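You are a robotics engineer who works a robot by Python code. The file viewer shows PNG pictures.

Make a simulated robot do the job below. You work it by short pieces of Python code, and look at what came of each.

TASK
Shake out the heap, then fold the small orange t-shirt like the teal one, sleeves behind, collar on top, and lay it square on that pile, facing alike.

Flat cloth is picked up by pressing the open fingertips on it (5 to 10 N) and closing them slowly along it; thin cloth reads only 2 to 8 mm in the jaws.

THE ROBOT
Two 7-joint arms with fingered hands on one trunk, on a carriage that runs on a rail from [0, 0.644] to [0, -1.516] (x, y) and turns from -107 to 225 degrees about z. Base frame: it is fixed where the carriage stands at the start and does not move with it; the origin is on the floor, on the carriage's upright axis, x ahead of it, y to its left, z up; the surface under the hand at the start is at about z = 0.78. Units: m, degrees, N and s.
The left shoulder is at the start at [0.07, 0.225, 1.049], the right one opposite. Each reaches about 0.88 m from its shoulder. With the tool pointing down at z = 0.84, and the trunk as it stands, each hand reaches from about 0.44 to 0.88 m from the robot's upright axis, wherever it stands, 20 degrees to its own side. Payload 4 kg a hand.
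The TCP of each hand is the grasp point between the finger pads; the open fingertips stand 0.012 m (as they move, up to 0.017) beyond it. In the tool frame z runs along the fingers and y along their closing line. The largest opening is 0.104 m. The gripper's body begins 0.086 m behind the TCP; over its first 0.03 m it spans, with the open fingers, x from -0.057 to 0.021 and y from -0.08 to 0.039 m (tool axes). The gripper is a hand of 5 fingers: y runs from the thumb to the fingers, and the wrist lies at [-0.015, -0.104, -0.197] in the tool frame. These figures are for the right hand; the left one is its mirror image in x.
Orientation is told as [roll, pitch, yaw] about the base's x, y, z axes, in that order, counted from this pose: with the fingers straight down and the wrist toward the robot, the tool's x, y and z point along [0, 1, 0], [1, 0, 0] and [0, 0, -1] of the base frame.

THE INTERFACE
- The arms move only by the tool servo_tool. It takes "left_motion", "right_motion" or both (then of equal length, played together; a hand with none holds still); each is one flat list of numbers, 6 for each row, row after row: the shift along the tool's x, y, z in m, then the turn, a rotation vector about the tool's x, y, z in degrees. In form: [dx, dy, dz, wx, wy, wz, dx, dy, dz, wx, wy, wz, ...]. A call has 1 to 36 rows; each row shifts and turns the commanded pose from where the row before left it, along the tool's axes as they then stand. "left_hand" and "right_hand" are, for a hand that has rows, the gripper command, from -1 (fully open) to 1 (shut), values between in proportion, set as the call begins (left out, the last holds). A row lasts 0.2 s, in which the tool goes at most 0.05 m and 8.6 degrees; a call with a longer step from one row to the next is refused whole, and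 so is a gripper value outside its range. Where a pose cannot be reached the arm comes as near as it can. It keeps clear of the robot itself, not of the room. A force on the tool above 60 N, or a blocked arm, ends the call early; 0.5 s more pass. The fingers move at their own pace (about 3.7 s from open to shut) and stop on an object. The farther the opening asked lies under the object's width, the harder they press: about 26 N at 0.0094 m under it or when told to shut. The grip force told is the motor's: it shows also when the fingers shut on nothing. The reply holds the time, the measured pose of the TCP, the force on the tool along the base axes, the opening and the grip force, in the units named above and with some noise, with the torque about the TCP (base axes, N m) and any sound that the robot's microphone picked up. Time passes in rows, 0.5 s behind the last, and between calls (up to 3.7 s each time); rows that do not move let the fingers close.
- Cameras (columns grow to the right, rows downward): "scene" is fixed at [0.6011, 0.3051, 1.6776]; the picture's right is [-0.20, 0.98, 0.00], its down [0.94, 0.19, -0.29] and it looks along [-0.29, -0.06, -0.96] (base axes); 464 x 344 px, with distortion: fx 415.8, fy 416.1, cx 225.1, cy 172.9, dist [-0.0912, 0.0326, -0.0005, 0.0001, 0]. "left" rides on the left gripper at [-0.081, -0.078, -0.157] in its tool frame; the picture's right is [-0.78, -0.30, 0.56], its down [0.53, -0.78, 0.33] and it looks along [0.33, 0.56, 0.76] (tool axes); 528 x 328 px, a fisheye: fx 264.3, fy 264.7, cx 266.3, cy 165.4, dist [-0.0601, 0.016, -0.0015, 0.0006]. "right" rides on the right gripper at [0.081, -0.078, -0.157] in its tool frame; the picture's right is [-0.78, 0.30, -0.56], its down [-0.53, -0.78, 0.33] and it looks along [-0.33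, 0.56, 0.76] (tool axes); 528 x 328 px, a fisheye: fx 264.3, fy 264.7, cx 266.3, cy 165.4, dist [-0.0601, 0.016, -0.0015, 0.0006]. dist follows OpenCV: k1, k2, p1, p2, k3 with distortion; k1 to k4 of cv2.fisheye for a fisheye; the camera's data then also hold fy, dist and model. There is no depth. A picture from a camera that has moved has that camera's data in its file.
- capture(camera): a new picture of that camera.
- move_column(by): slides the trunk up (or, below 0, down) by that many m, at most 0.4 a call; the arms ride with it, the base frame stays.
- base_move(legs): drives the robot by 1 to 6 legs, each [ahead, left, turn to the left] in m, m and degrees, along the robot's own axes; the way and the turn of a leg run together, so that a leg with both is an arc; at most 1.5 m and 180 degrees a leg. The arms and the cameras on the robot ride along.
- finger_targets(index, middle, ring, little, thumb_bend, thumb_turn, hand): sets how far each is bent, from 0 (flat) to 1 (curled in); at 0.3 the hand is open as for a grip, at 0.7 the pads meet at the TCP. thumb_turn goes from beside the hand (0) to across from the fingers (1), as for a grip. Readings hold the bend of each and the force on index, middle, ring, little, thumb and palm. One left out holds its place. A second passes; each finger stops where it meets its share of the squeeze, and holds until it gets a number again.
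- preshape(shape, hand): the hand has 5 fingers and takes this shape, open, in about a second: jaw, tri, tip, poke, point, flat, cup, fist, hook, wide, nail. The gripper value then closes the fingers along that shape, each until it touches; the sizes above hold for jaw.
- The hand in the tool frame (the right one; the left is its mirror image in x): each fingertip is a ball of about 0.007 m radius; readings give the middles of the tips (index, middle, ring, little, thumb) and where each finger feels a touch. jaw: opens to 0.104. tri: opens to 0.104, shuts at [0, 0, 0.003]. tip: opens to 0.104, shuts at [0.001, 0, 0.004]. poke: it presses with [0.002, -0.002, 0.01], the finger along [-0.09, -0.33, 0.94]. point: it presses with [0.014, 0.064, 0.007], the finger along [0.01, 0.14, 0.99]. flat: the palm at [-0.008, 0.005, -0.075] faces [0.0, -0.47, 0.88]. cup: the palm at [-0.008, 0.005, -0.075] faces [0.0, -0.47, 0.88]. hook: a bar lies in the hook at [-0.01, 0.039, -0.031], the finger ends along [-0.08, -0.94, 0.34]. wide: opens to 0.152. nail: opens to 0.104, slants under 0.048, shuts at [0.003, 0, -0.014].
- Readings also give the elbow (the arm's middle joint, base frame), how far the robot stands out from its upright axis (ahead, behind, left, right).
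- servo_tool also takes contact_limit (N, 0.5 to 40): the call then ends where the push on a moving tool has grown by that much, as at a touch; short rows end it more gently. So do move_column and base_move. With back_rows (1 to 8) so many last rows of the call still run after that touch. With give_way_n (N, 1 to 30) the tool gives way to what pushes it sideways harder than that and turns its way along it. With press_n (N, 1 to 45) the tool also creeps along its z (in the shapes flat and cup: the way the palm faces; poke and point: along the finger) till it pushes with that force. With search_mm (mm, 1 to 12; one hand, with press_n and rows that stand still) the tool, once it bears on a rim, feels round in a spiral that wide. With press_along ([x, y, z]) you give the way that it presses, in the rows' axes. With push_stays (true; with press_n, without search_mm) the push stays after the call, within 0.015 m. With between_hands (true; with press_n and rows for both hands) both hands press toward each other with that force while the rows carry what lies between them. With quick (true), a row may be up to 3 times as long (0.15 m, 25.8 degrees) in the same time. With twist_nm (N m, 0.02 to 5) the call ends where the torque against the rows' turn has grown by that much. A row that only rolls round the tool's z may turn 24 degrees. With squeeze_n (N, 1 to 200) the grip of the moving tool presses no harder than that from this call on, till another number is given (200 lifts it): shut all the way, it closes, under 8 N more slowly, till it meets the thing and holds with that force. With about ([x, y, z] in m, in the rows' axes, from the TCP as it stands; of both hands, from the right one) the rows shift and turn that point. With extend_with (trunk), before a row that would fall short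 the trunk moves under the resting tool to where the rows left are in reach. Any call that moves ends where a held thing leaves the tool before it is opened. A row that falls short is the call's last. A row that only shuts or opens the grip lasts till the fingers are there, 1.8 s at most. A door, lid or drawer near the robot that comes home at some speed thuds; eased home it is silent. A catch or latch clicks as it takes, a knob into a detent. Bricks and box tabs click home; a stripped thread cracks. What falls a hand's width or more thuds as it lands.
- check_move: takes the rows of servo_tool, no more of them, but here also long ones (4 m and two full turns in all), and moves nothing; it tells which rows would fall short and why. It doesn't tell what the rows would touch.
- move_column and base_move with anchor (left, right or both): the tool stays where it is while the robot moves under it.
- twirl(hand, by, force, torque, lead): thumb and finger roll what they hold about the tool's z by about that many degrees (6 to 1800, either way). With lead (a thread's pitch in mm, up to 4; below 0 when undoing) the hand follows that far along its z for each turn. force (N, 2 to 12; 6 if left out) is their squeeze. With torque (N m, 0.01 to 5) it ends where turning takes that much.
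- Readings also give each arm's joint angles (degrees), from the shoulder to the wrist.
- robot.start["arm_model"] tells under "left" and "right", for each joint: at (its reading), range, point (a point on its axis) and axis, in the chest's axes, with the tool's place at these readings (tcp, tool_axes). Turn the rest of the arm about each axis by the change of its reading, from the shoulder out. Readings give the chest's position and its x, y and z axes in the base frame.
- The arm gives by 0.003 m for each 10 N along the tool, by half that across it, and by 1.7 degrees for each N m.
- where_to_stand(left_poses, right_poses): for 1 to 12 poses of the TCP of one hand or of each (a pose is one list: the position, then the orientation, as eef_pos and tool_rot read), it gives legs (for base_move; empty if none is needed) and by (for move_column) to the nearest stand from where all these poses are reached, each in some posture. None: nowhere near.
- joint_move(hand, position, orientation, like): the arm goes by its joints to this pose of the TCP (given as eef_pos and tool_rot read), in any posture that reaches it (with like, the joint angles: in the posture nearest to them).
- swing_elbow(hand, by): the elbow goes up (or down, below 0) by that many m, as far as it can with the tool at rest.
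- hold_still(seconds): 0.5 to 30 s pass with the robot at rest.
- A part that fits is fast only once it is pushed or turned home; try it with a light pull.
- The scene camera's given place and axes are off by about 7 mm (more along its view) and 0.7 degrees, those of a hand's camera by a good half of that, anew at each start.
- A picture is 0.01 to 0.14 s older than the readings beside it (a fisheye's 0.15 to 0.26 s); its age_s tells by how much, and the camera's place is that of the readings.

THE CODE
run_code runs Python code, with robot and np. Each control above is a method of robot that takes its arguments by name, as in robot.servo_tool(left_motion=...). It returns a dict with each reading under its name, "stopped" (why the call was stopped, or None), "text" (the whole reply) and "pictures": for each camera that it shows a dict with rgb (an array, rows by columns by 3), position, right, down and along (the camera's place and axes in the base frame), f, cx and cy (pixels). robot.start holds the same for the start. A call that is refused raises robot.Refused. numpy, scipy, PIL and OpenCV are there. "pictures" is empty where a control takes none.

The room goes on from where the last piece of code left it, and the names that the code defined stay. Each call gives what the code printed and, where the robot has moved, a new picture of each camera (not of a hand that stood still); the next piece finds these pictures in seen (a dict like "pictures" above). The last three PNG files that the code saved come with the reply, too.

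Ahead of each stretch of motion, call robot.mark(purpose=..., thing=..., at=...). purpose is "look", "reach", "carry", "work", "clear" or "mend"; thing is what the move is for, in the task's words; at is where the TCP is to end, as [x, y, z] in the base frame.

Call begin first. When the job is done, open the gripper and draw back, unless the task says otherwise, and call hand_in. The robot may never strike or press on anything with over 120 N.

Request:
begin()

```text
The code runs in /workdir/runs/start0.
t: 0.0
left_eef_pos: [0.3582, 0.5116, 1.0791]
left_tool_rot: [0.0, 0.2, -0.1]
left_ft_force: [0.0, 0.0, 0.0]
left_ft_torque: [0.0, 0.0, 0.0]
left_opening: 0.1037
left_grip_force: 0.1
left_shape: jaw
left_bend: [0.3, 0.3, 0.3, 0.3, 0.3, 0.97]
left_finger forces: [0.0, 0.0, 0.0, 0.0, 0.1, 0.0]
left_fingertips: [[-0.006, 0.058, 0.0036], [0.0108, 0.059, 0.0044], [0.0281, 0.0602, 0.0009], [0.0428, 0.0572, -0.0195], [0.0007, -0.0589, 0.0023]]
left_joint angles: [-47.0, 82.3, 97.1, 108.0, 93.4, -102.8, 10.5]
left_elbow: [0.049, 0.565, 1.033]
right_eef_pos: [0.5196, 0.0314, 1.0616]
right_tool_rot: [0.0, 0.0, 0.1]
right_ft_force: [0.0, 0.0, 0.0]
right_ft_torque: [0.0, 0.0, 0.0]
right_opening: 0.1037
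right_grip_force: 0.1
right_shape: jaw
right_bend: [0.3, 0.3, 0.3, 0.3, 0.3, 0.97]
right_finger forces: [0.0, 0.1, 0.0, 0.0, 0.1, 0.0]
right_fingertips: [[0.0055, 0.057, 0.0034], [-0.0102, 0.0591, 0.0037], [-0.0292, 0.0591, 0.0007], [-0.0437, 0.0578, -0.0192], [-0.0003, -0.0593, 0.0019]]
right_joint angles: [107.6, 13.6, -73.7, 96.3, -108.0, 102.9, -102.1]
right_elbow: [0.388, -0.286, 1.156]
trunk travel left (down, up): [-0.544, 0.396]
robot x, y, heading: [-0.0031, -0.0008, 0.1]
stands out: [0.6, 0.23, 0.86, 1.74]
chest position: [-0.0, 0.0, 1.0493]
chest axes: [[1.0, 0.0, 0.0], [0.0, 1.0, 0.0], [0.0, 0.0, 1.0]]
at 0 s; pictures: scene, right, left
```

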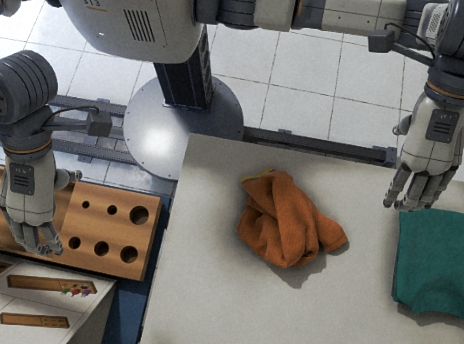

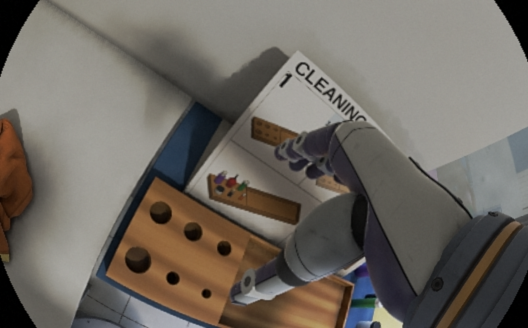

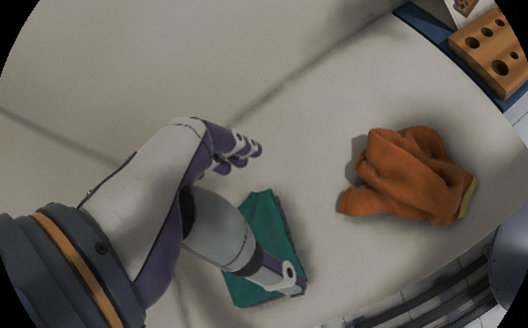

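```python
import numpy as np, cv2, json
from PIL import Image
S=robot.start
print(S.keys())
for k,p in S['pictures'].items():
    print(k,{a:(b if a!='rgb' else b.shape) for a,b in p.items()})
print(S['arm_model'])
def save(name,rgb,scale=3):
    im=Image.fromarray(rgb); im=im.resize((im.width*scale,im.height*scale),Image.LANCZOS); im.save(name)
for k,p in S['pictures'].items(): save(k+'0.png',p['rgb'])
```

```text
dict_keys(['stopped', 'text', 't', 'left_eef_pos', 'left_tool_rot', 'left_ft_force', 'left_ft_torque', 'left_opening', 'left_grip_force', 'left_shape', 'left_bend', 'left_finger forces', 'left_fingertips', 'left_joint angles', 'left_elbow', 'right_eef_pos', 'right_tool_rot', 'right_ft_force', 'right_ft_torque', 'right_opening', 'right_grip_force', 'right_shape', 'right_bend', 'right_finger forces', 'right_fingertips', 'right_joint angles', 'right_elbow', 'trunk travel left (down, up)', 'robot x, y, heading', 'stands out', 'chest position', 'chest axes', 'pictures', 'arm_model'])
scene {'position': array([0.6011, 0.3051, 1.6776]), 'right': array([-0.2027,  0.9792,  0.    ]), 'down': array([ 0.9363,  0.1938, -0.293 ]), 'along': array([-0.2869, -0.0594, -0.9561]), 'f': 415.8, 'cx': 225.1, 'cy': 172.9, 'fy': 416.1, 'dist': array([-0.0912,  0.0326, -0.0005,  0.0001,  0.    ]), 'model': 'radial', 'age_s': 0.051, 'rgb': (344, 464, 3)}
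right {'position': array([0.4414, 0.1124, 1.219 ]), 'right': array([ 0.2965, -0.7756,  0.5573]), 'down': array([-0.7758, -0.5359, -0.3331]), 'along': array([ 0.557 , -0.3336, -0.7606]), 'f': 264.3, 'cx': 266.3, 'cy': 165.4, 'fy': 264.7, 'dist': array([-0.0601,  0.016 , -0.0015,  0.0006]), 'model': 'fisheye', 'age_s': 0.191, 'rgb': (328, 528, 3)}
left {'position': array([0.2808, 0.4307, 1.236 ]), 'right': array([-0.2988, -0.776 , -0.5555]), 'down': array([-0.7767,  0.536 , -0.331 ]), 'along': array([ 0.5546,  0.3325, -0.7628]), 'f': 264.3, 'cx': 266.3, 'cy': 165.4, 'fy': 264.7, 'dist': array([-0.0601,  0.016 , -0.0015,  0.0006]), 'model': 'fisheye', 'age_s': 0.171, 'rgb': (328, 528, 3)}
{'left': {'at': [-47.03, 82.25, 97.09, 108.04, 93.41, -102.78, 10.54], 'range': [[-66.0, 170.0], [-23.0, 147.0], [-147.0, 147.0], [2.0, 144.0], [-164.0, 164.0], [-115.0, 115.0], [-172.0, 172.0]], 'point': [[0.07, 0.155, 0.0], [0.07, 0.225, 0.0], [0.0599, 0.3261, -0.0094], [0.0492, 0.5646, -0.016], [0.1162, 0.5658, 0.0639], [0.2543, 0.5267, 0.2275], [0.2873, 0.5267, 0.1834]], 'axis': [[0.0, -1.0, 0.0], [0.6816, 0.0, -0.7317], [0.0986, -0.9909, 0.0919], [0.7659, 0.0166, -0.6427], [-0.6346, 0.1797, -0.7516], [-0.1484, -0.9828, -0.1097], [-0.5993, 0.0012, 0.8005]], 'slides': [False, False, False, False, False, False, False], 'tcp': [0.3581, 0.5115, 0.0299], 'tool_axes': [[0.0019, 1.0, 0.0], [1.0, -0.0019, -0.0031], [-0.0031, 0.0, -1.0]]}, 'right': {'at': [107.56, 13.58, -73.66, 96.31, -107.97, 102.93, -102.08], 'range': [[-66.0, 170.0], [-23.0, 147.0], [-147.0, 147.0], [2.0, 144.0], [-164.0, 164.0], [-115.0, 115.0], [-172.0, 172.0]], 'point': [[0.07, -0.155, 0.0], [0.07, -0.225, 0.0], [0.1645, -0.2489, 0.0299], [0.3877, -0.2862, 0.1064], [0.4092, -0.1912, 0.1439], [0.4151, 0.0162, 0.2096], [0.4482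, 0.0162, 0.1657]], 'axis': [[0.0, -1.0, 0.0], [0.3017, 0.0, -0.9534], [0.9268, -0.2347, 0.2932], [-0.3525, -0.2735, 0.895], [0.0272, 0.9529, 0.3019], [-0.781, 0.2088, -0.5885], [0.602, 0.0009, -0.7985]], 'slides': [False, False, False, False, False, False, False], 'tcp': [0.5196, 0.0314, 0.0124], 'tool_axes': [[-0.001, 1.0, 0.0004], [1.0, 0.001, 0.0002], [0.0002, 0.0004, -1.0]]}}
at 0 s; pictures: scene0.png, right0.png, left0.png
```

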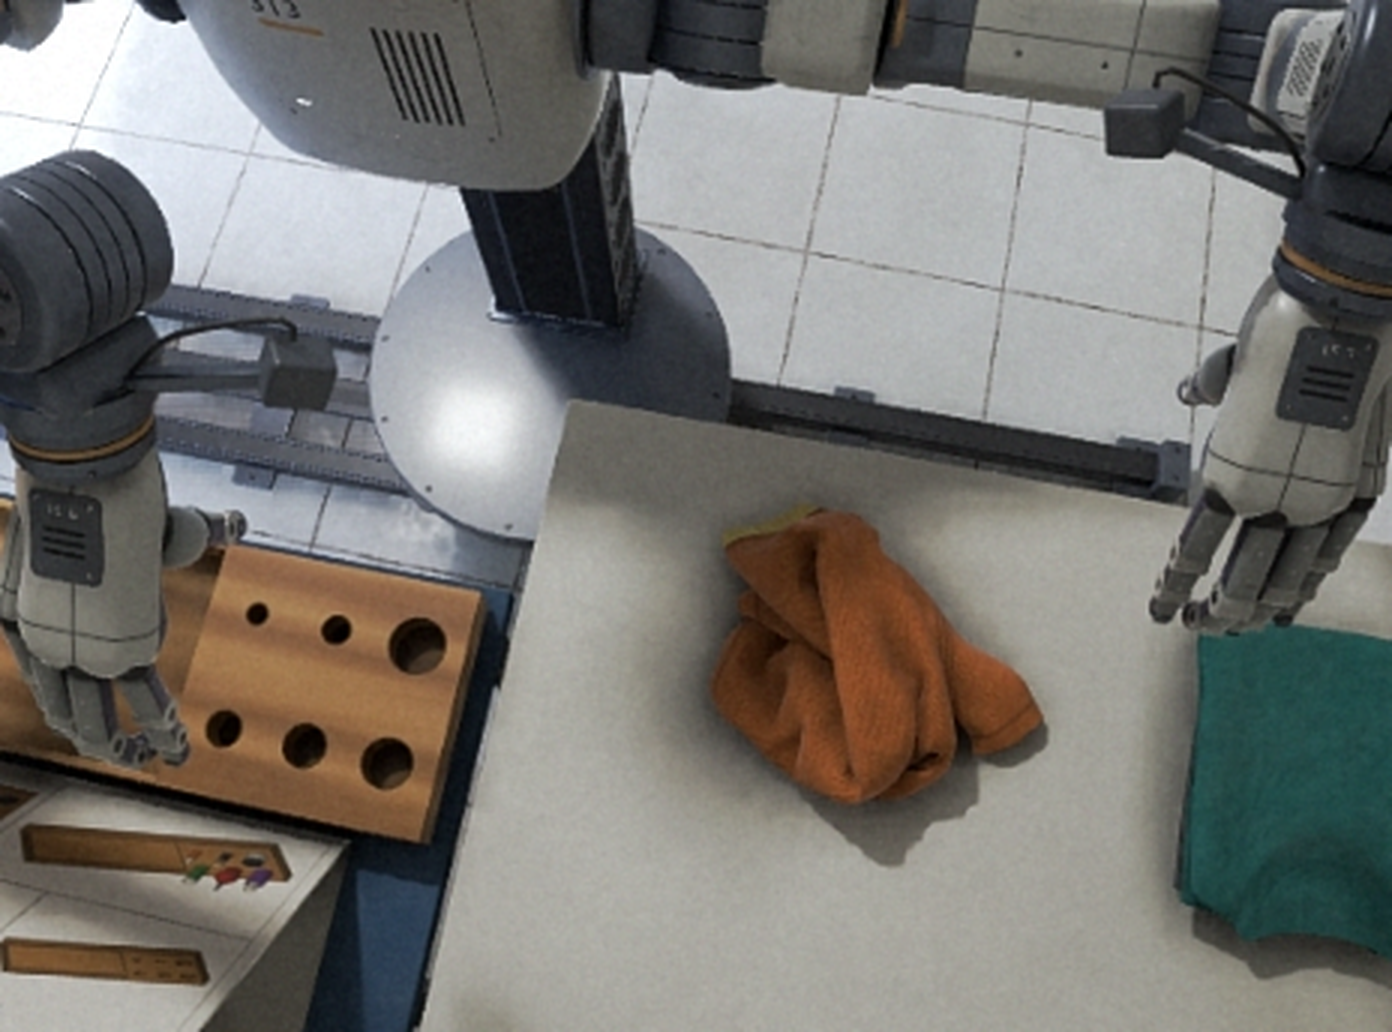

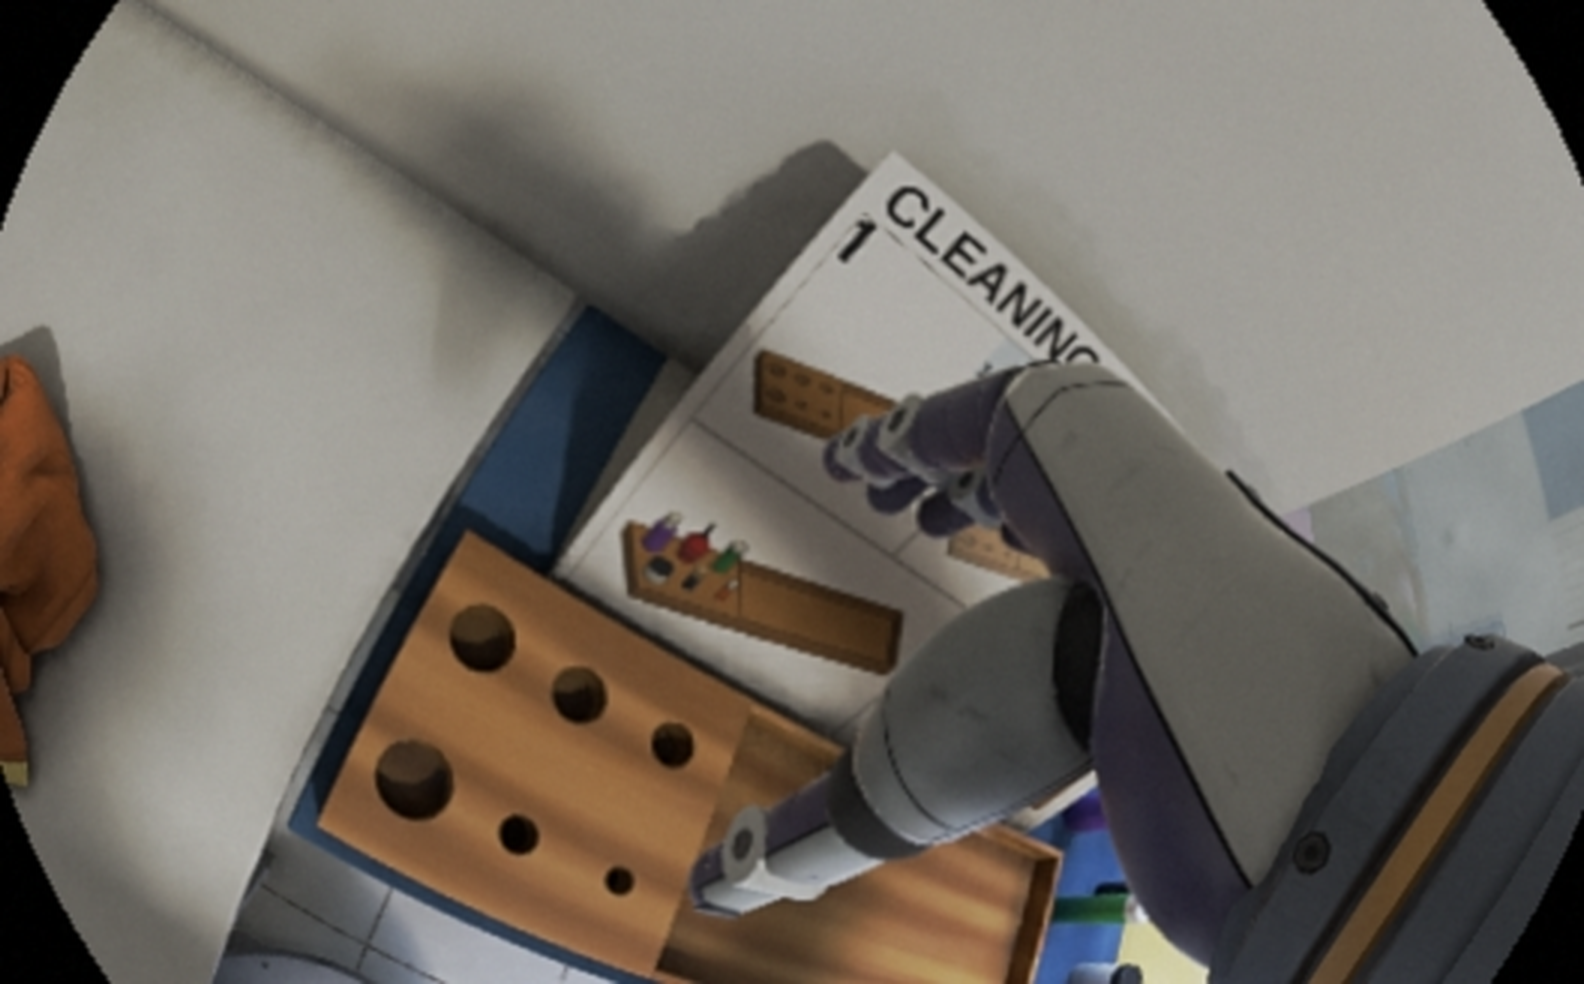

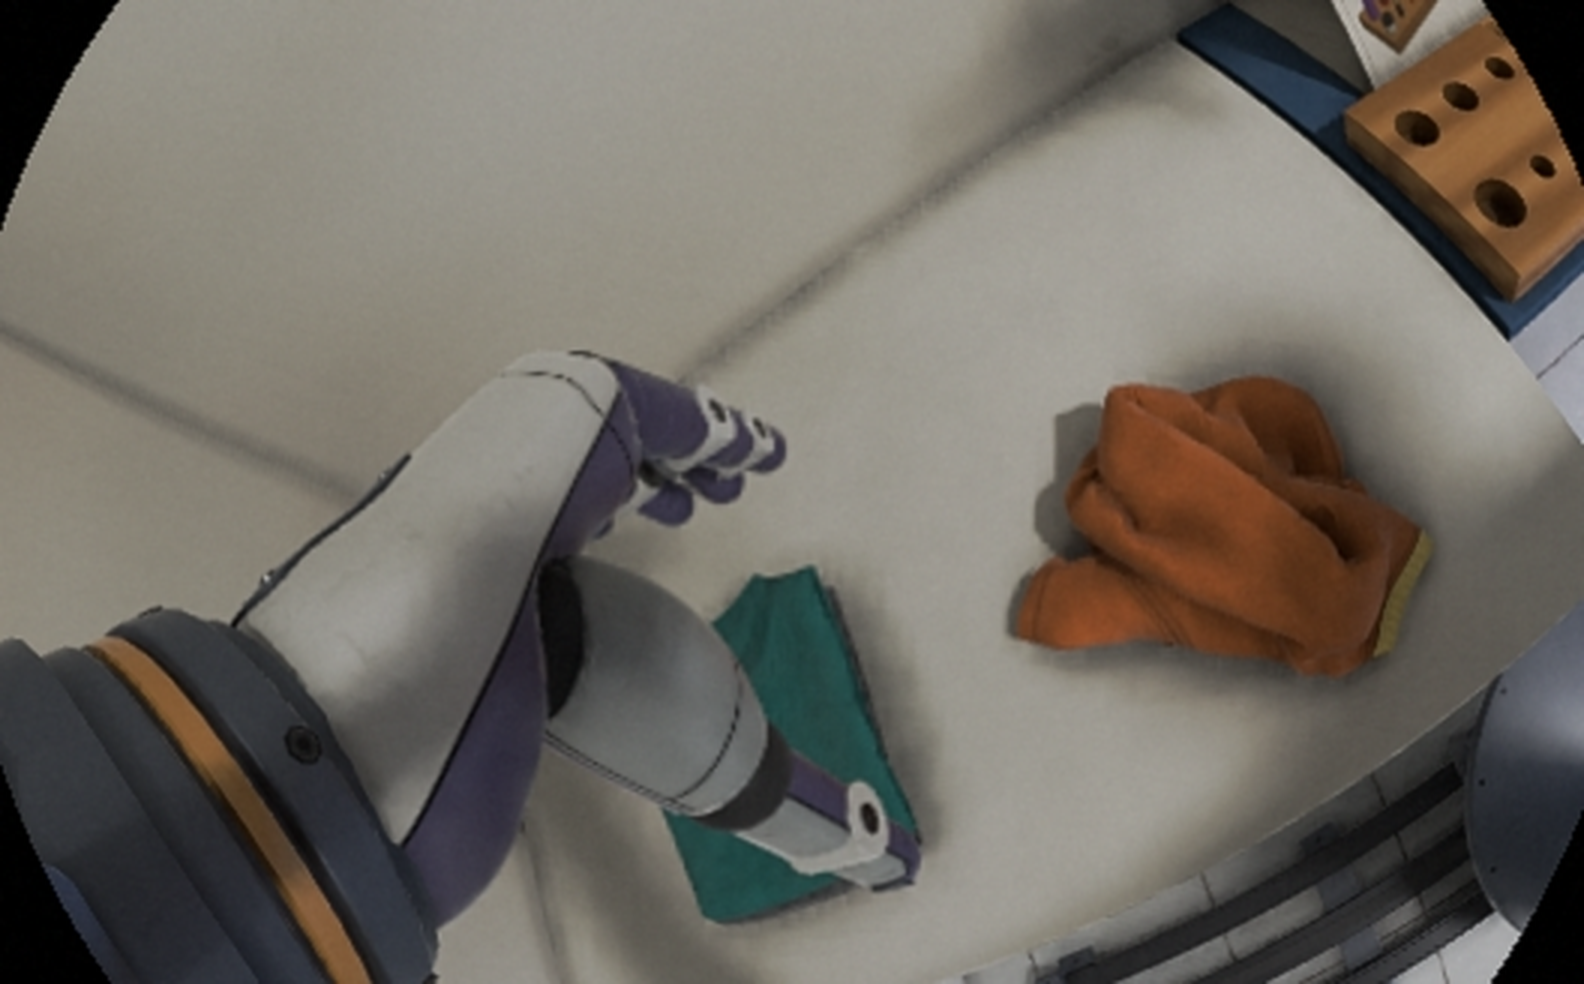

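```python
from scipy.spatial.transform import Rotation as Rot
def axes(p): return np.array([p['right'],p['down'],p['along']],float)
def Kof(p): return np.array([[p['f'],0,p['cx']],[0,p.get('fy',p['f']),p['cy']],[0,0,1.]])
def ray(p,uv):
    uv=np.array(uv,float).reshape(-1,1,2)
    if p['model']=='fisheye': n=cv2.fisheye.undistortPoints(uv,Kof(p),np.array(p['dist'],float))
    else: n=cv2.undistortPoints(uv,Kof(p),np.array(p['dist'],float))
    n=n.reshape(-1,2); d=np.c_[n,np.ones(len(n))]@axes(p)
    return d/np.linalg.norm(d,axis=1,keepdims=True)
def onz(p,uv,z):
    d=ray(p,uv); t=(z-p['position'][2])/d[:,2]
    return p['position']+d*t[:,None]
def proj(p,P):
    P=np.array(P,float).reshape(-1,3); c=(P-p['position'])@axes(p).T
    D=p['dist']
    if p['model']=='fisheye':
        r=np.hypot(c[:,0],c[:,1])+1e-12; th=np.arctan2(r,c[:,2])
        td=th*(1+D[0]*th**2+D[1]*th**4+D[2]*th**6+D[3]*th**8)
        x=c[:,0]/r*td;y=c[:,1]/r*td
        bad=th>1.3
    else:
        a=c[:,0]/c[:,2];b=c[:,1]/c[:,2];r2=a*a+b*b
        k=1+D[0]*r2+D[1]*r2**2+D[4]*r2**3
        x=a*k+2*D[2]*a*b+D[3]*(r2+2*a*a);y=b*k+D[2]*(r2+2*b*b)+2*D[3]*a*b
        bad=(c[:,2]<=0)|(r2>1)
    uv=np.c_[p['f']*x+p['cx'],p.get('fy',p['f'])*y+p['cy']]
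    uv[bad]=-1e4
    return uv
def tri(*obs):
    A=np.zeros((3,3));b=np.zeros(3);L=[]
    for p,uv in obs:
        d=ray(p,uv)[0];M=np.eye(3)-np.outer(d,d);A+=M;b+=M@p['position'];L.append((M,p['position']))
    X=np.linalg.solve(A,b)
    return X.round(4),[round(float(np.linalg.norm(M@(X-o))),4) for M,o in L]
def ortho(p,z,xr=(0.15,0.9),yr=(0.0,1.0),ppm=1200,name=None,grid=0.05):
    # picture: up = +x, left = +y (robot's view)
    H=int((xr[1]-xr[0])*ppm);W=int((yr[1]-yr[0])*ppm)
    X,Y=np.meshgrid(xr[1]-(np.arange(H)+.5)/ppm,yr[1]-(np.arange(W)+.5)/ppm,indexing='ij')
    uv=proj(p,np.c_[X.ravel(),Y.ravel(),np.full(X.size,z)]).astype(np.float32)
    im=cv2.remap(p['rgb'],uv[:,0].reshape(H,W),uv[:,1].reshape(H,W),cv2.INTER_CUBIC)
    if grid:
        ov=im.copy()
        for x in np.arange(np.ceil(xr[0]/grid-1e-6)*grid,xr[1],grid):
            r=int((xr[1]-x)*ppm);cv2.line(ov,(0,r),(W,r),(255,255,255),1)
        for y in np.arange(np.ceil(yr[0]/grid-1e-6)*grid,yr[1],grid):
            c=int((yr[1]-y)*ppm);cv2.line(ov,(c,0),(c,H),(255,255,255),1)
        im=cv2.addWeighted(im,.78,ov,.22,0)
        for x in np.arange(np.ceil(xr[0]/grid-1e-6)*grid,xr[1],grid):
            r=int((xr[1]-x)*ppm);cv2.putText(im,'%.2f'%x,(2,r-2),0,.45,(0,255,255),1,cv2.LINE_AA)
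        for y in np.arange(np.ceil(yr[0]/grid-1e-6)*grid,yr[1],grid):
            c=int((yr[1]-y)*ppm);cv2.putText(im,'%.2f'%y,(c+2,12),0,.45,(255,255,0),1,cv2.LINE_AA)
    if name: Image.fromarray(im).save(name)
    return im
P0=S['pictures']
sc,L,R=P0['scene'],P0['left'],P0['right']
t=lambda u,v:((u-1)/3,(v-1)/3)
print('collar end a',tri((sc,t(725,540)),(L,t(1428,535)),(R,t(27,783))))
print('collar end b',tri((sc,t(812,507)),(L,t(1385,655))))
print('sleeve',tri((sc,t(1043,722)),(L,t(1015,635))))
print('teal corner',tri((sc,t(1185,900)),(L,t(815,568))))
print('wood corner',tri((sc,t(481,591)),(L,t(1517,275)),(R,t(320,826))))
print('wood corner2',tri((sc,t(422,842)),(L,t(1346,110)),(R,t(467,532))))
print('blue corner',tri((sc,t(511,591)),(R,t(290,826))))
print('far corner',tri((L,t(1180,38)),(R,t(585,300))))
ortho(sc,0.78,name='a.png');ortho(L,0.78,name='b.png',xr=(0.1,1.0),yr=(0,1.1))
```

```text
collar end a (array([0.3368, 0.2786, 0.7762]), [0.0097, 0.0059, 0.01])
collar end b (array([0.3024, 0.3439, 0.7909]), [0.0041, 0.0041])
sleeve (array([0.4304, 0.531 , 0.794 ]), [0.0055, 0.0055])
teal corner (array([0.5363, 0.6346, 0.81  ]), [0.0091, 0.0091])
wood corner (array([0.4194, 0.1153, 0.8031]), [0.008, 0.004, 0.0087])
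wood corner2 (array([0.5989, 0.1162, 0.805 ]), [0.0109, 0.0044, 0.0073])
blue corner (array([0.3963, 0.1252, 0.7026]), [0.0024, 0.0024])
far corner (array([0.8045, 0.1273, 0.7671]), [0.0029, 0.0029])
at 0 s; pictures: a.png, b.png
```

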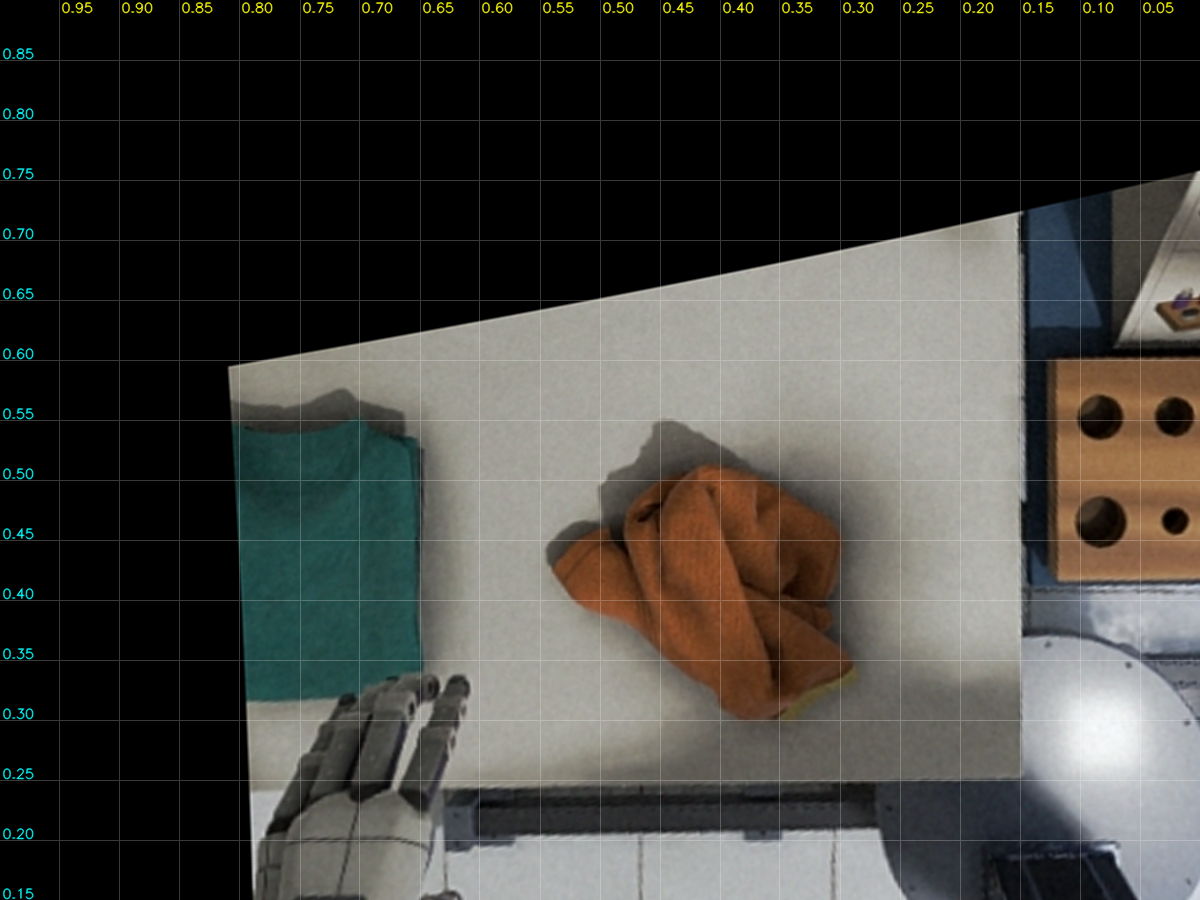

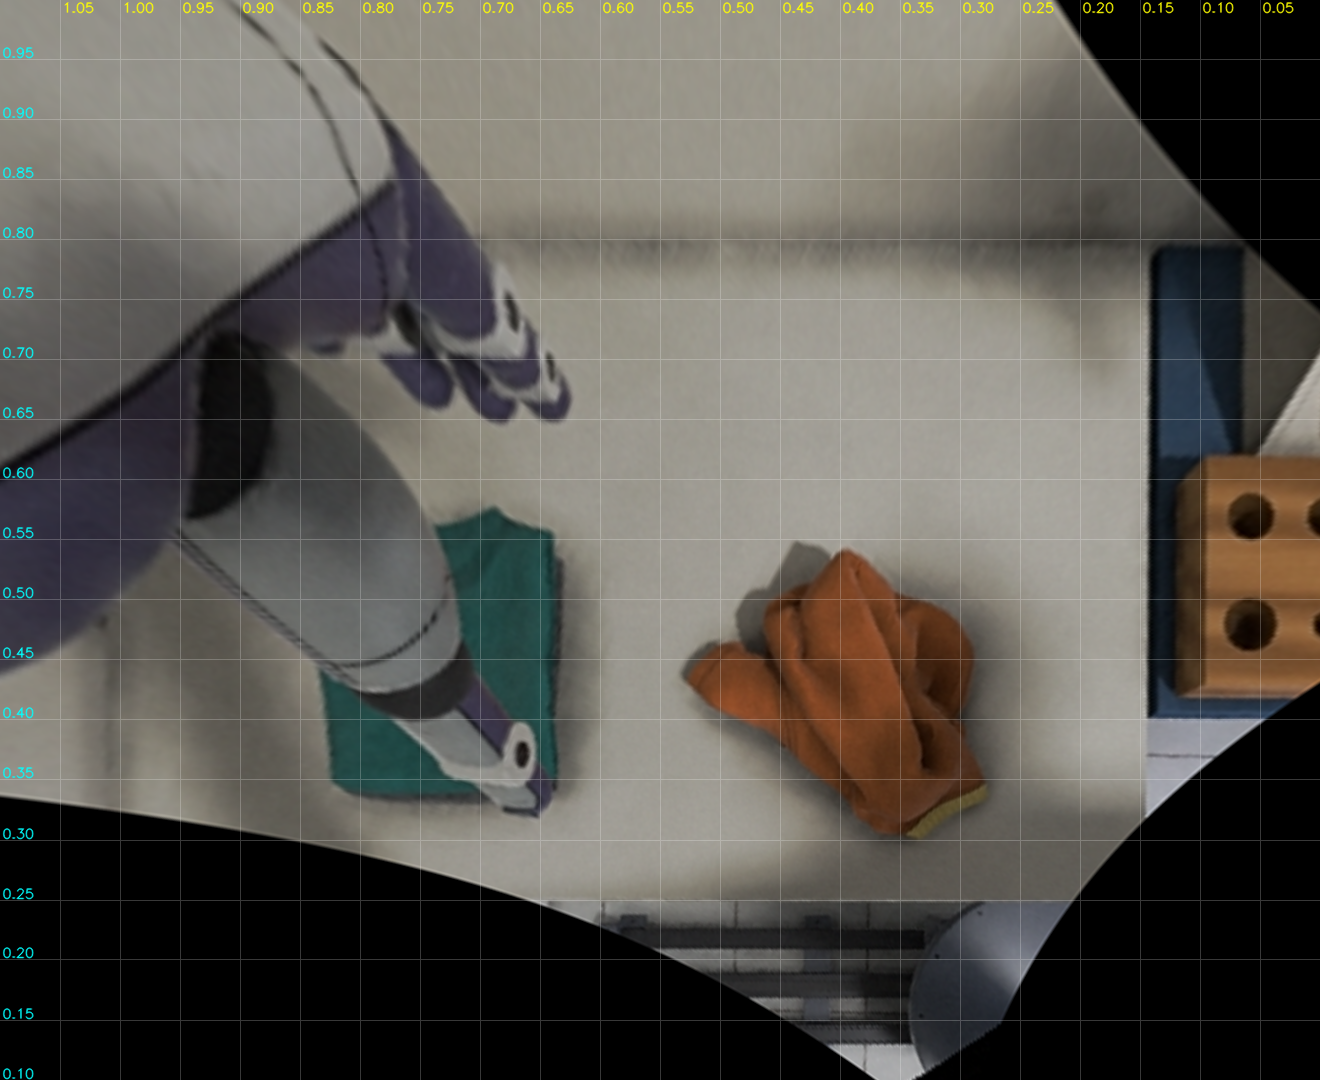

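```python
def cap(cam,n=6):
    ims=[];
    for i in range(n):
        r=robot.capture(camera=cam); p=r['pictures'][cam]; ims.append(p['rgb'].astype(np.float32))
    p=dict(p); p['rgb']=np.clip(np.mean(ims,0)+.5,0,255).astype(np.uint8); return p
def crop(p,box,scale,name=None,gamma=0.75):
    a=p['rgb'][box[1]:box[3],box[0]:box[2]].astype(np.float32)/255
    a=(a**gamma*255).astype(np.uint8)
    a=cv2.resize(a,None,fx=scale,fy=scale,interpolation=cv2.INTER_CUBIC)
    b=cv2.GaussianBlur(a,(0,0),scale*0.9); a=cv2.addWeighted(a,1.7,b,-0.7,0)
    for u in range((box[0]//20+1)*20,box[2],20):
        c=int((u-box[0]+.5)*scale);cv2.line(a,(c,0),(c,8),(255,255,0),1);cv2.putText(a,str(u),(c-12,22),0,.45,(255,255,0),1,cv2.LINE_AA)
    for v in range((box[1]//20+1)*20,box[3],20):
        r=int((v-box[1]+.5)*scale);cv2.line(a,(0,r),(8,r),(0,255,255),1);cv2.putText(a,str(v),(10,r+5),0,.45,(0,255,255),1,cv2.LINE_AA)
    if name: Image.fromarray(a).save(name)
    return a
sc0=cap('scene',10);L0=cap('left',10);R0=cap('right',4)
crop(sc0,(220,155,365,295),7,'a.png');crop(L0,(325,110,490,240),7,'b.png');crop(sc0,(370,190,464,335),7,'c.png')
print('wall corner',onz(L0,[t(0,325),t(340,495)],0.78), ray(L0,[t(0,325),t(340,495)]))
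print('left wall foot',onz(L0,[t(525,830),t(565,970)],0.78))
```

```text
wall corner [[-1.33466009 -1.34410478  0.78      ]
 [ 1.16965055  1.42995716  0.78      ]] [[ 0.66129789  0.72652655  0.18666622]
 [ 0.62906195  0.70719949 -0.3227227 ]]
left wall foot [[0.47747239 1.01113282 0.78      ]
 [0.33662649 1.00040155 0.78      ]]
at 0 s; pictures: a.png, b.png, c.png
```

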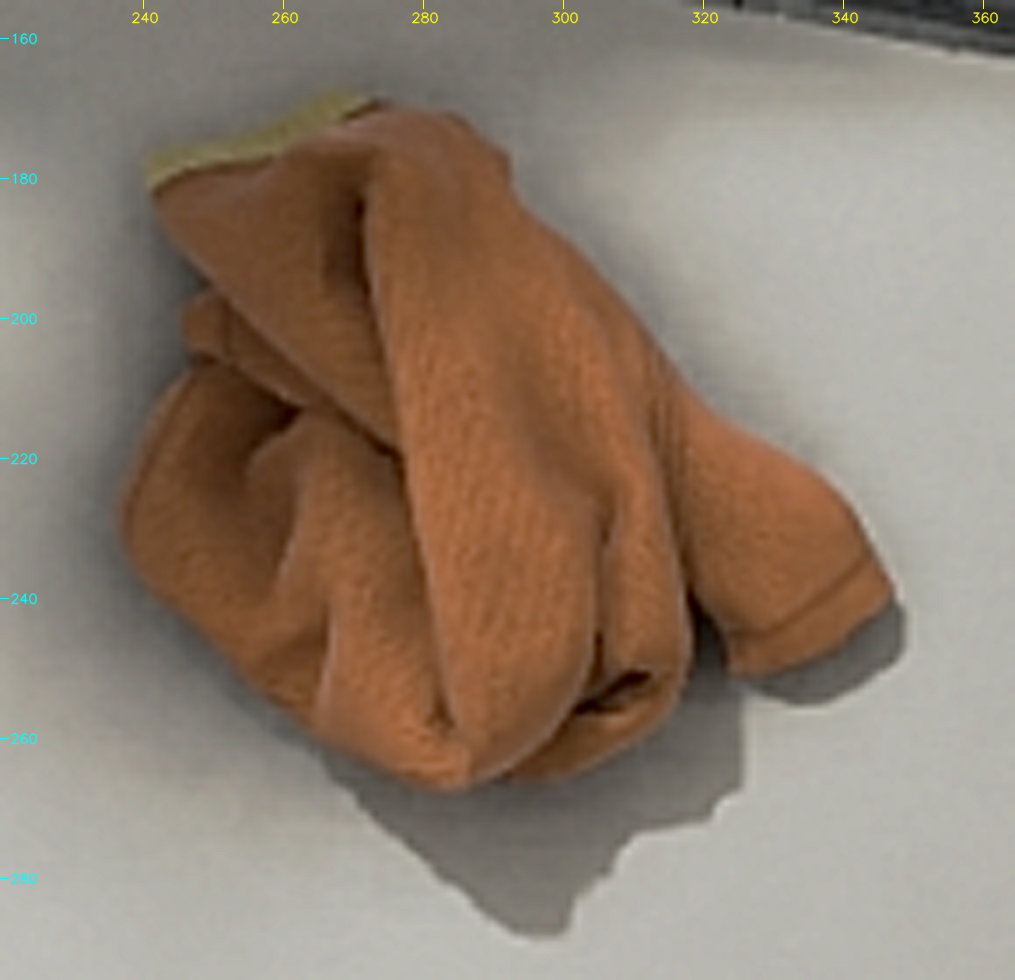

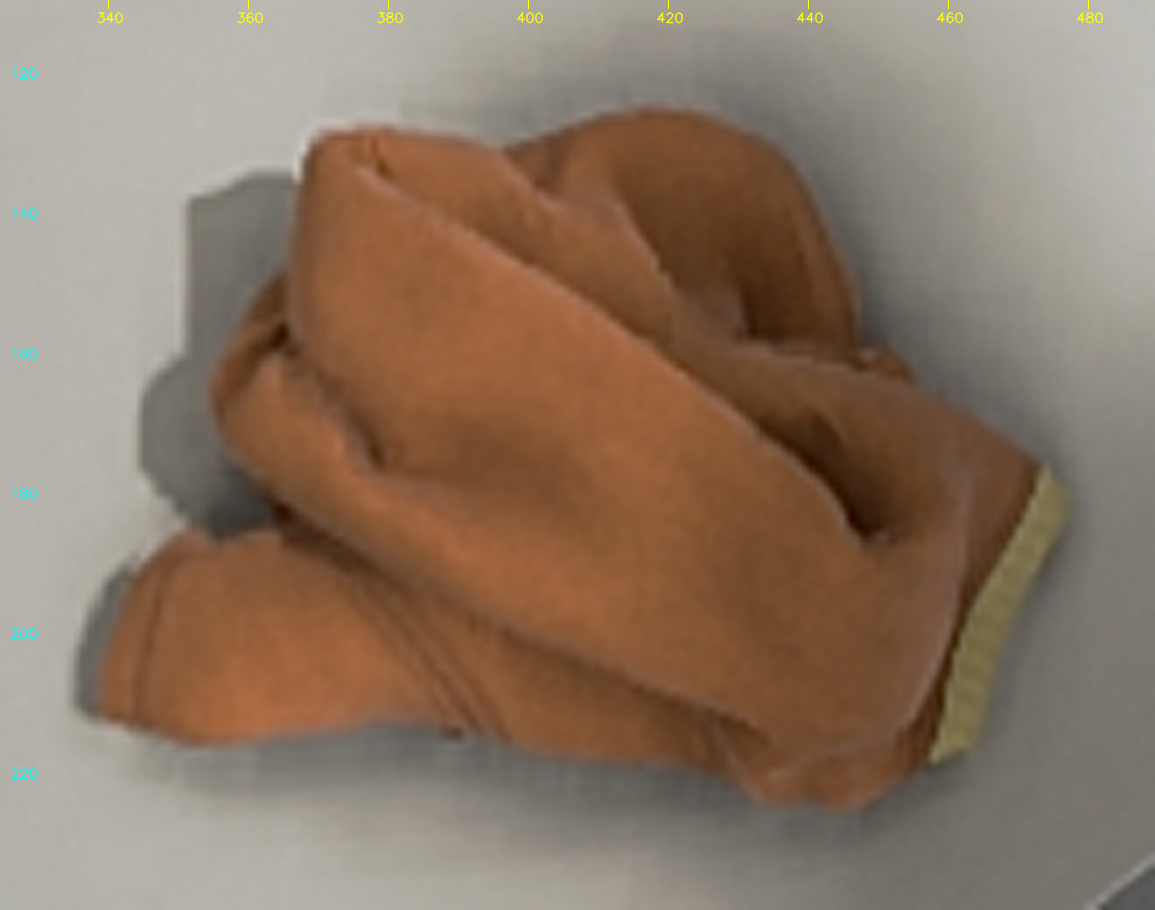

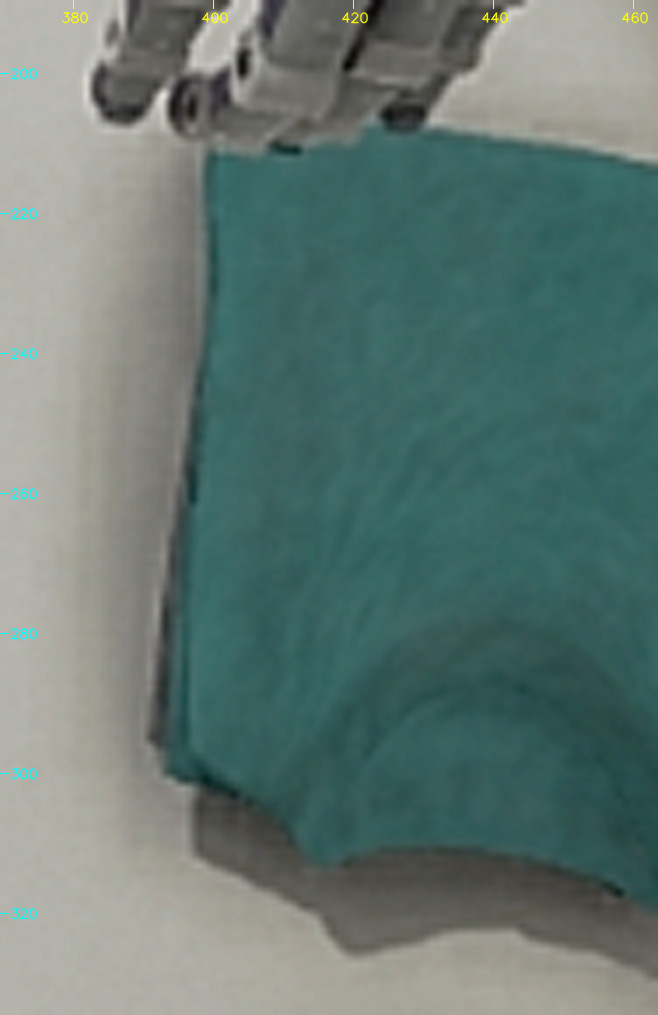

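```python
from scipy.optimize import least_squares
AM=S['arm_model']
Rz0=np.array([[0,1,0],[1,0,0],[0,0,-1.]]).T
def Rof(rpy): return Rot.from_euler('xyz',rpy,degrees=True).as_matrix()@Rz0
def rpyof(R): return Rot.from_matrix(R@Rz0.T).as_euler('xyz',degrees=True)
def fk(h,q):
    m=AM[h];R=np.eye(3);tt=np.zeros(3);pts=[]
    for i in range(7):
        a=np.array(m['axis'][i]);a=a/np.linalg.norm(a);p=np.array(m['point'][i])
        pts.append(R@p+tt)
        Ri=Rot.from_rotvec(a*np.radians(q[i]-m['at'][i])).as_matrix()
        tt=R@(p-Ri@p)+tt;R=R@Ri
    return R@np.array(m['tcp'])+tt,R@np.array(m['tool_axes']).T,np.array(pts)
def ik(h,pos,rpy,chest,heading=0,q0=None,w=0.02):
    m=AM[h];rg=np.array(m['range']);mid=rg.mean(1);half=(rg[:,1]-rg[:,0])/2
    Rc=Rot.from_euler('z',heading,degrees=True).as_matrix()
    p=Rc.T@(np.array(pos)-chest);Rt=Rc.T@Rof(rpy)
    if q0 is None:q0=m['at']
    def f(q):
        a,R,pts=fk(h,q)
        return np.r_[(a-p)*10,Rot.from_matrix(R@Rt.T).as_rotvec()*2,w*((q-mid)/half)**3]
    s=least_squares(f,np.clip(q0,rg[:,0]+1,rg[:,1]-1),bounds=(rg[:,0],rg[:,1]),max_nfev=60)
    a,R,pts=fk(h,s.x)
    return s.x,np.linalg.norm(a-p),np.degrees(np.linalg.norm(Rot.from_matrix(R@Rt.T).as_rotvec())),(pts@Rc.T+chest),np.min(half-np.abs(s.x-mid))
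np.set_printoptions(precision=3,suppress=True,linewidth=160)
tests=[('left',[0.41,0.49,0.79],[0,0,-35]),('right',[0.34,0.31,0.79],[0,0,37]),
('left',[0.5,0.52,1.28],[0,0,-30]),('right',[0.5,0.28,1.28],[0,0,30]),
('left',[0.5,0.52,1.28],[0,-45,-30]),('right',[0.5,0.28,1.28],[0,-45,30]),
('left',[0.30,0.54,0.79],[0,0,-30]),('right',[0.30,0.26,0.79],[0,0,30]),
('left',[0.70,0.54,0.79],[0,0,-70]),('right',[0.70,0.26,0.79],[0,0,70])]
for dz in (0.15,0.25,0.35):
    print('dz',dz)
    for h,p,r in tests:
        q,e,ea,pts,mg=ik(h,p,r,np.array([0,0.33,1.049+dz]))
        print(h,p,r,'err %.3f %.1f marg %.0f'%(e,ea,mg),q.round(0),'elb',pts[3])
for h,p,r in tests: print(h,p,r,robot.where_to_stand(**{h+'_poses':[p+r]})['text'])
```

```text
dz 0.15
left [0.41, 0.49, 0.79] [0, 0, -35] err 0.031 3.1 marg 0 [-66. 147.  15. 127. -13. -30. 128.] elb [0.341 0.736 1.298]
right [0.34, 0.31, 0.79] [0, 0, 37] err 0.003 1.9 marg 0 [  64.   34. -110.  129. -164.   67. -103.] elb [ 0.331 -0.069  1.066]
left [0.5, 0.52, 1.28] [0, 0, -30] err 0.000 0.0 marg 17 [-31. 130.  63. 102. 117. -68.  19.] elb [0.199 0.804 1.392]
right [0.5, 0.28, 1.28] [0, 0, 30] err 0.000 0.0 marg 33 [ 123.   34.  -83.   99.  -81.   81. -139.] elb [ 0.314 -0.067  1.363]
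left [0.5, 0.52, 1.28] [0, -45, -30] err 0.000 0.0 marg 12 [ -9. 109.  33. 132.  60. -23.  61.] elb [0.105 0.873 1.316]
right [0.5, 0.28, 1.28] [0, -45, 30] err 0.000 0.0 marg 10 [ 106.   51.  -74.  134. -136.   60. -110.] elb [ 0.287 -0.148  1.266]
left [0.3, 0.54, 0.79] [0, 0, -30] err 0.000 0.0 marg 4 [-16.  68. -33. 140.  14. -48.  40.] elb [0.047 0.867 1.063]
right [0.3, 0.26, 0.79] [0, 0, 30] err 0.009 6.2 marg 0 [  88.   20. -139.  137. -164.   72.  -67.] elb [ 0.393 -0.     1.173]
left [0.7, 0.54, 0.79] [0, 0, -70] err 0.119 14.1 marg 0 [-66. 147.  22.  87.  23.  16.  65.] elb [0.342 0.734 1.3  ]
right [0.7, 0.26, 0.79] [0, 0, 70] err 0.003 5.9 marg 0 [  85.    7. -147.   39. -164.  -38.  -94.] elb [0.406 0.073 1.153]
dz 0.25
left [0.41, 0.49, 0.79] [0, 0, -35] err 0.000 0.0 marg 33 [ 10.  47. -51. 111.  24. -44.  21.] elb [0.124 0.793 1.062]
right [0.34, 0.31, 0.79] [0, 0, 37] err 0.008 6.8 marg 0 [  -3.   24.  -43.  113. -164.   58. -172.] elb [ 0.068 -0.019  0.982]
left [0.5, 0.52, 1.28] [0, 0, -30] err 0.000 0.0 marg 20 [-33. 127.  53. 114. 108. -54.  25.] elb [0.197 0.819 1.473]
right [0.5, 0.28, 1.28] [0, 0, 30] err 0.000 0.0 marg 33 [ 115.   38.  -87.  111.  -92.   73. -132.] elb [ 0.325 -0.087  1.419]
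left [0.5, 0.52, 1.28] [0, -45, -30] err 0.000 0.0 marg 5 [-18. 105.  23. 139.  16. -23.  90.] elb [0.116 0.882 1.382]
right [0.5, 0.28, 1.28] [0, -45, 30] err 0.000 0.0 marg 4 [  75.   50.  -63.  140. -155.   63. -114.] elb [ 0.297 -0.144  1.248]
left [0.3, 0.54, 0.79] [0, 0, -30] err 0.000 0.0 marg 21 [-10.  61. -48. 123.   2. -38.  44.] elb [0.052 0.845 1.122]
right [0.3, 0.26, 0.79] [0, 0, 30] err 0.011 8.9 marg 0 [ -16.   28.  -33.  120. -164.   54. -172.] elb [-0.    -0.045  1.001]
left [0.7, 0.54, 0.79] [0, 0, -70] err 0.194 15.5 marg 0 [-66. 147.  17.  92.  50.  12.  36.] elb [0.341 0.735 1.399]
right [0.7, 0.26, 0.79] [0, 0, 70] err 0.013 5.7 marg 0 [  67.    0. -147.   14. -164.  -43.  -97.] elb [0.377 0.115 1.152]
dz 0.35
left [0.41, 0.49, 0.79] [0, 0, -35] err 0.000 0.0 marg 52 [ -2.  30. -35.  92.  27. -36.  -5.] elb [0.074 0.715 1.098]
right [0.34, 0.31, 0.79] [0, 0, 37] err 0.007 7.1 marg 0 [  -1.   22.  -48.   94. -164.   40. -172.] elb [ 0.079 -0.01   1.079]
left [0.5, 0.52, 1.28] [0, 0, -30] err 0.000 0.0 marg 20 [-38. 127.  42. 122.  93. -41.  34.] elb [0.214 0.819 1.559]
right [0.5, 0.28, 1.28] [0, 0, 30] err 0.000 0.0 marg 26 [ 106.   39.  -93.  118. -106.   67. -125.] elb [ 0.336 -0.095  1.472]
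left [0.5, 0.52, 1.28] [0, -45, -30] err 0.000 0.0 marg 6 [-37. 107.  19. 138. -30. -31. 122.] elb [0.149 0.878 1.472]
right [0.5, 0.28, 1.28] [0, -45, 30] err 0.000 0.1 marg 0 [  20.   20.  -24.  140. -164.   64. -163.] elb [ 0.195 -0.004  1.102]
left [0.3, 0.54, 0.79] [0, 0, -30] err 0.000 0.0 marg 40 [-13.  48. -46. 104.  -1. -26.  37.] elb [0.032 0.799 1.164]
right [0.3, 0.26, 0.79] [0, 0, 30] err 0.010 9.3 marg 0 [ -13.   27.  -39.  100. -164.   37. -172.] elb [ 0.017 -0.036  1.094]
left [0.7, 0.54, 0.79] [0, 0, -70] err 0.276 16.0 marg 0 [-66. 147.  13.  96.  71.  11.  15.] elb [0.341 0.736 1.498]
right [0.7, 0.26, 0.79] [0, 0, 70] err 0.047 10.0 marg 0 [  57.   -3. -147.    7. -164.  -34. -101.] elb [0.345 0.134 1.2  ]
left [0.41, 0.49, 0.79] [0, 0, -35] legs: []
by: 0.0
right [0.34, 0.31, 0.79] [0, 0, 37] legs: [[0.0, 0.0747, 0.0]]
by: 0.0
left [0.5, 0.52, 1.28] [0, 0, -30] legs: []
by: 0.3
right [0.5, 0.28, 1.28] [0, 0, 30] legs: [[0.0, 0.0747, 0.0]]
by: 0.3
left [0.5, 0.52, 1.28] [0, -45, -30] legs: []
by: 0.1
right [0.5, 0.28, 1.28] [0, -45, 30] legs: []
by: 0.1
left [0.3, 0.54, 0.79] [0, 0, -30] legs: []
by: 0.0
right [0.3, 0.26, 0.79] [0, 0, 30] legs: []
by: -0.1
left [0.7, 0.54, 0.79] [0, 0, -70] legs: [[0.0001, 0.3747, 0.0], [0.0, 0.0, -30.0]]
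by: 0.0
right [0.7, 0.26, 0.79] [0, 0, 70] legs: [[0.0, 0.0, 60.0]]
by: 0.0
at 0 s; pictures: scene
```

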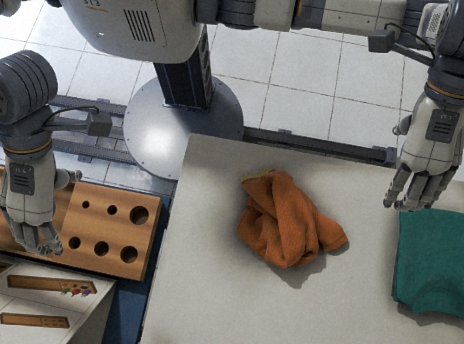

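```python
QL=np.array([0,30,-35,92,25,-36,0.])
# mirror signs
for sg in ([1,1,1,1,-1,1,-1],[1,1,-1,1,-1,1,-1],[1,1,1,1,1,1,1],[1,1,1,1,-1,-1,-1],[1,1,1,1,1,-1,1]):
    a,Ra,pa=fk('left',QL);b,Rb,pb=fk('right',QL*sg);print(sg,a,rpyof(Ra),b,rpyof(Rb))
```

```text
[1, 1, 1, 1, -1, 1, -1] [ 0.436  0.158 -0.593] [  0.068  -2.152 -32.133] [ 0.513 -0.259 -0.549] [-47.959   3.662  45.108]
[1, 1, -1, 1, -1, 1, -1] [ 0.436  0.158 -0.593] [  0.068  -2.152 -32.133] [ 0.452 -0.759 -0.261] [-56.596 -28.613 -15.415]
[1, 1, 1, 1, 1, 1, 1] [ 0.436  0.158 -0.593] [  0.068  -2.152 -32.133] [ 0.436 -0.158 -0.593] [-0.065 -2.148 32.146]
[1, 1, 1, 1, -1, -1, -1] [ 0.436  0.158 -0.593] [  0.068  -2.152 -32.133] [ 0.477 -0.047 -0.399] [-70.178 -38.009 108.812]
[1, 1, 1, 1, 1, -1, 1] [ 0.436  0.158 -0.593] [  0.068  -2.152 -32.133] [ 0.526 -0.101 -0.353] [ -0.261 -74.148  32.391]
at 0 s; pictures: none, as the robot has not moved
```

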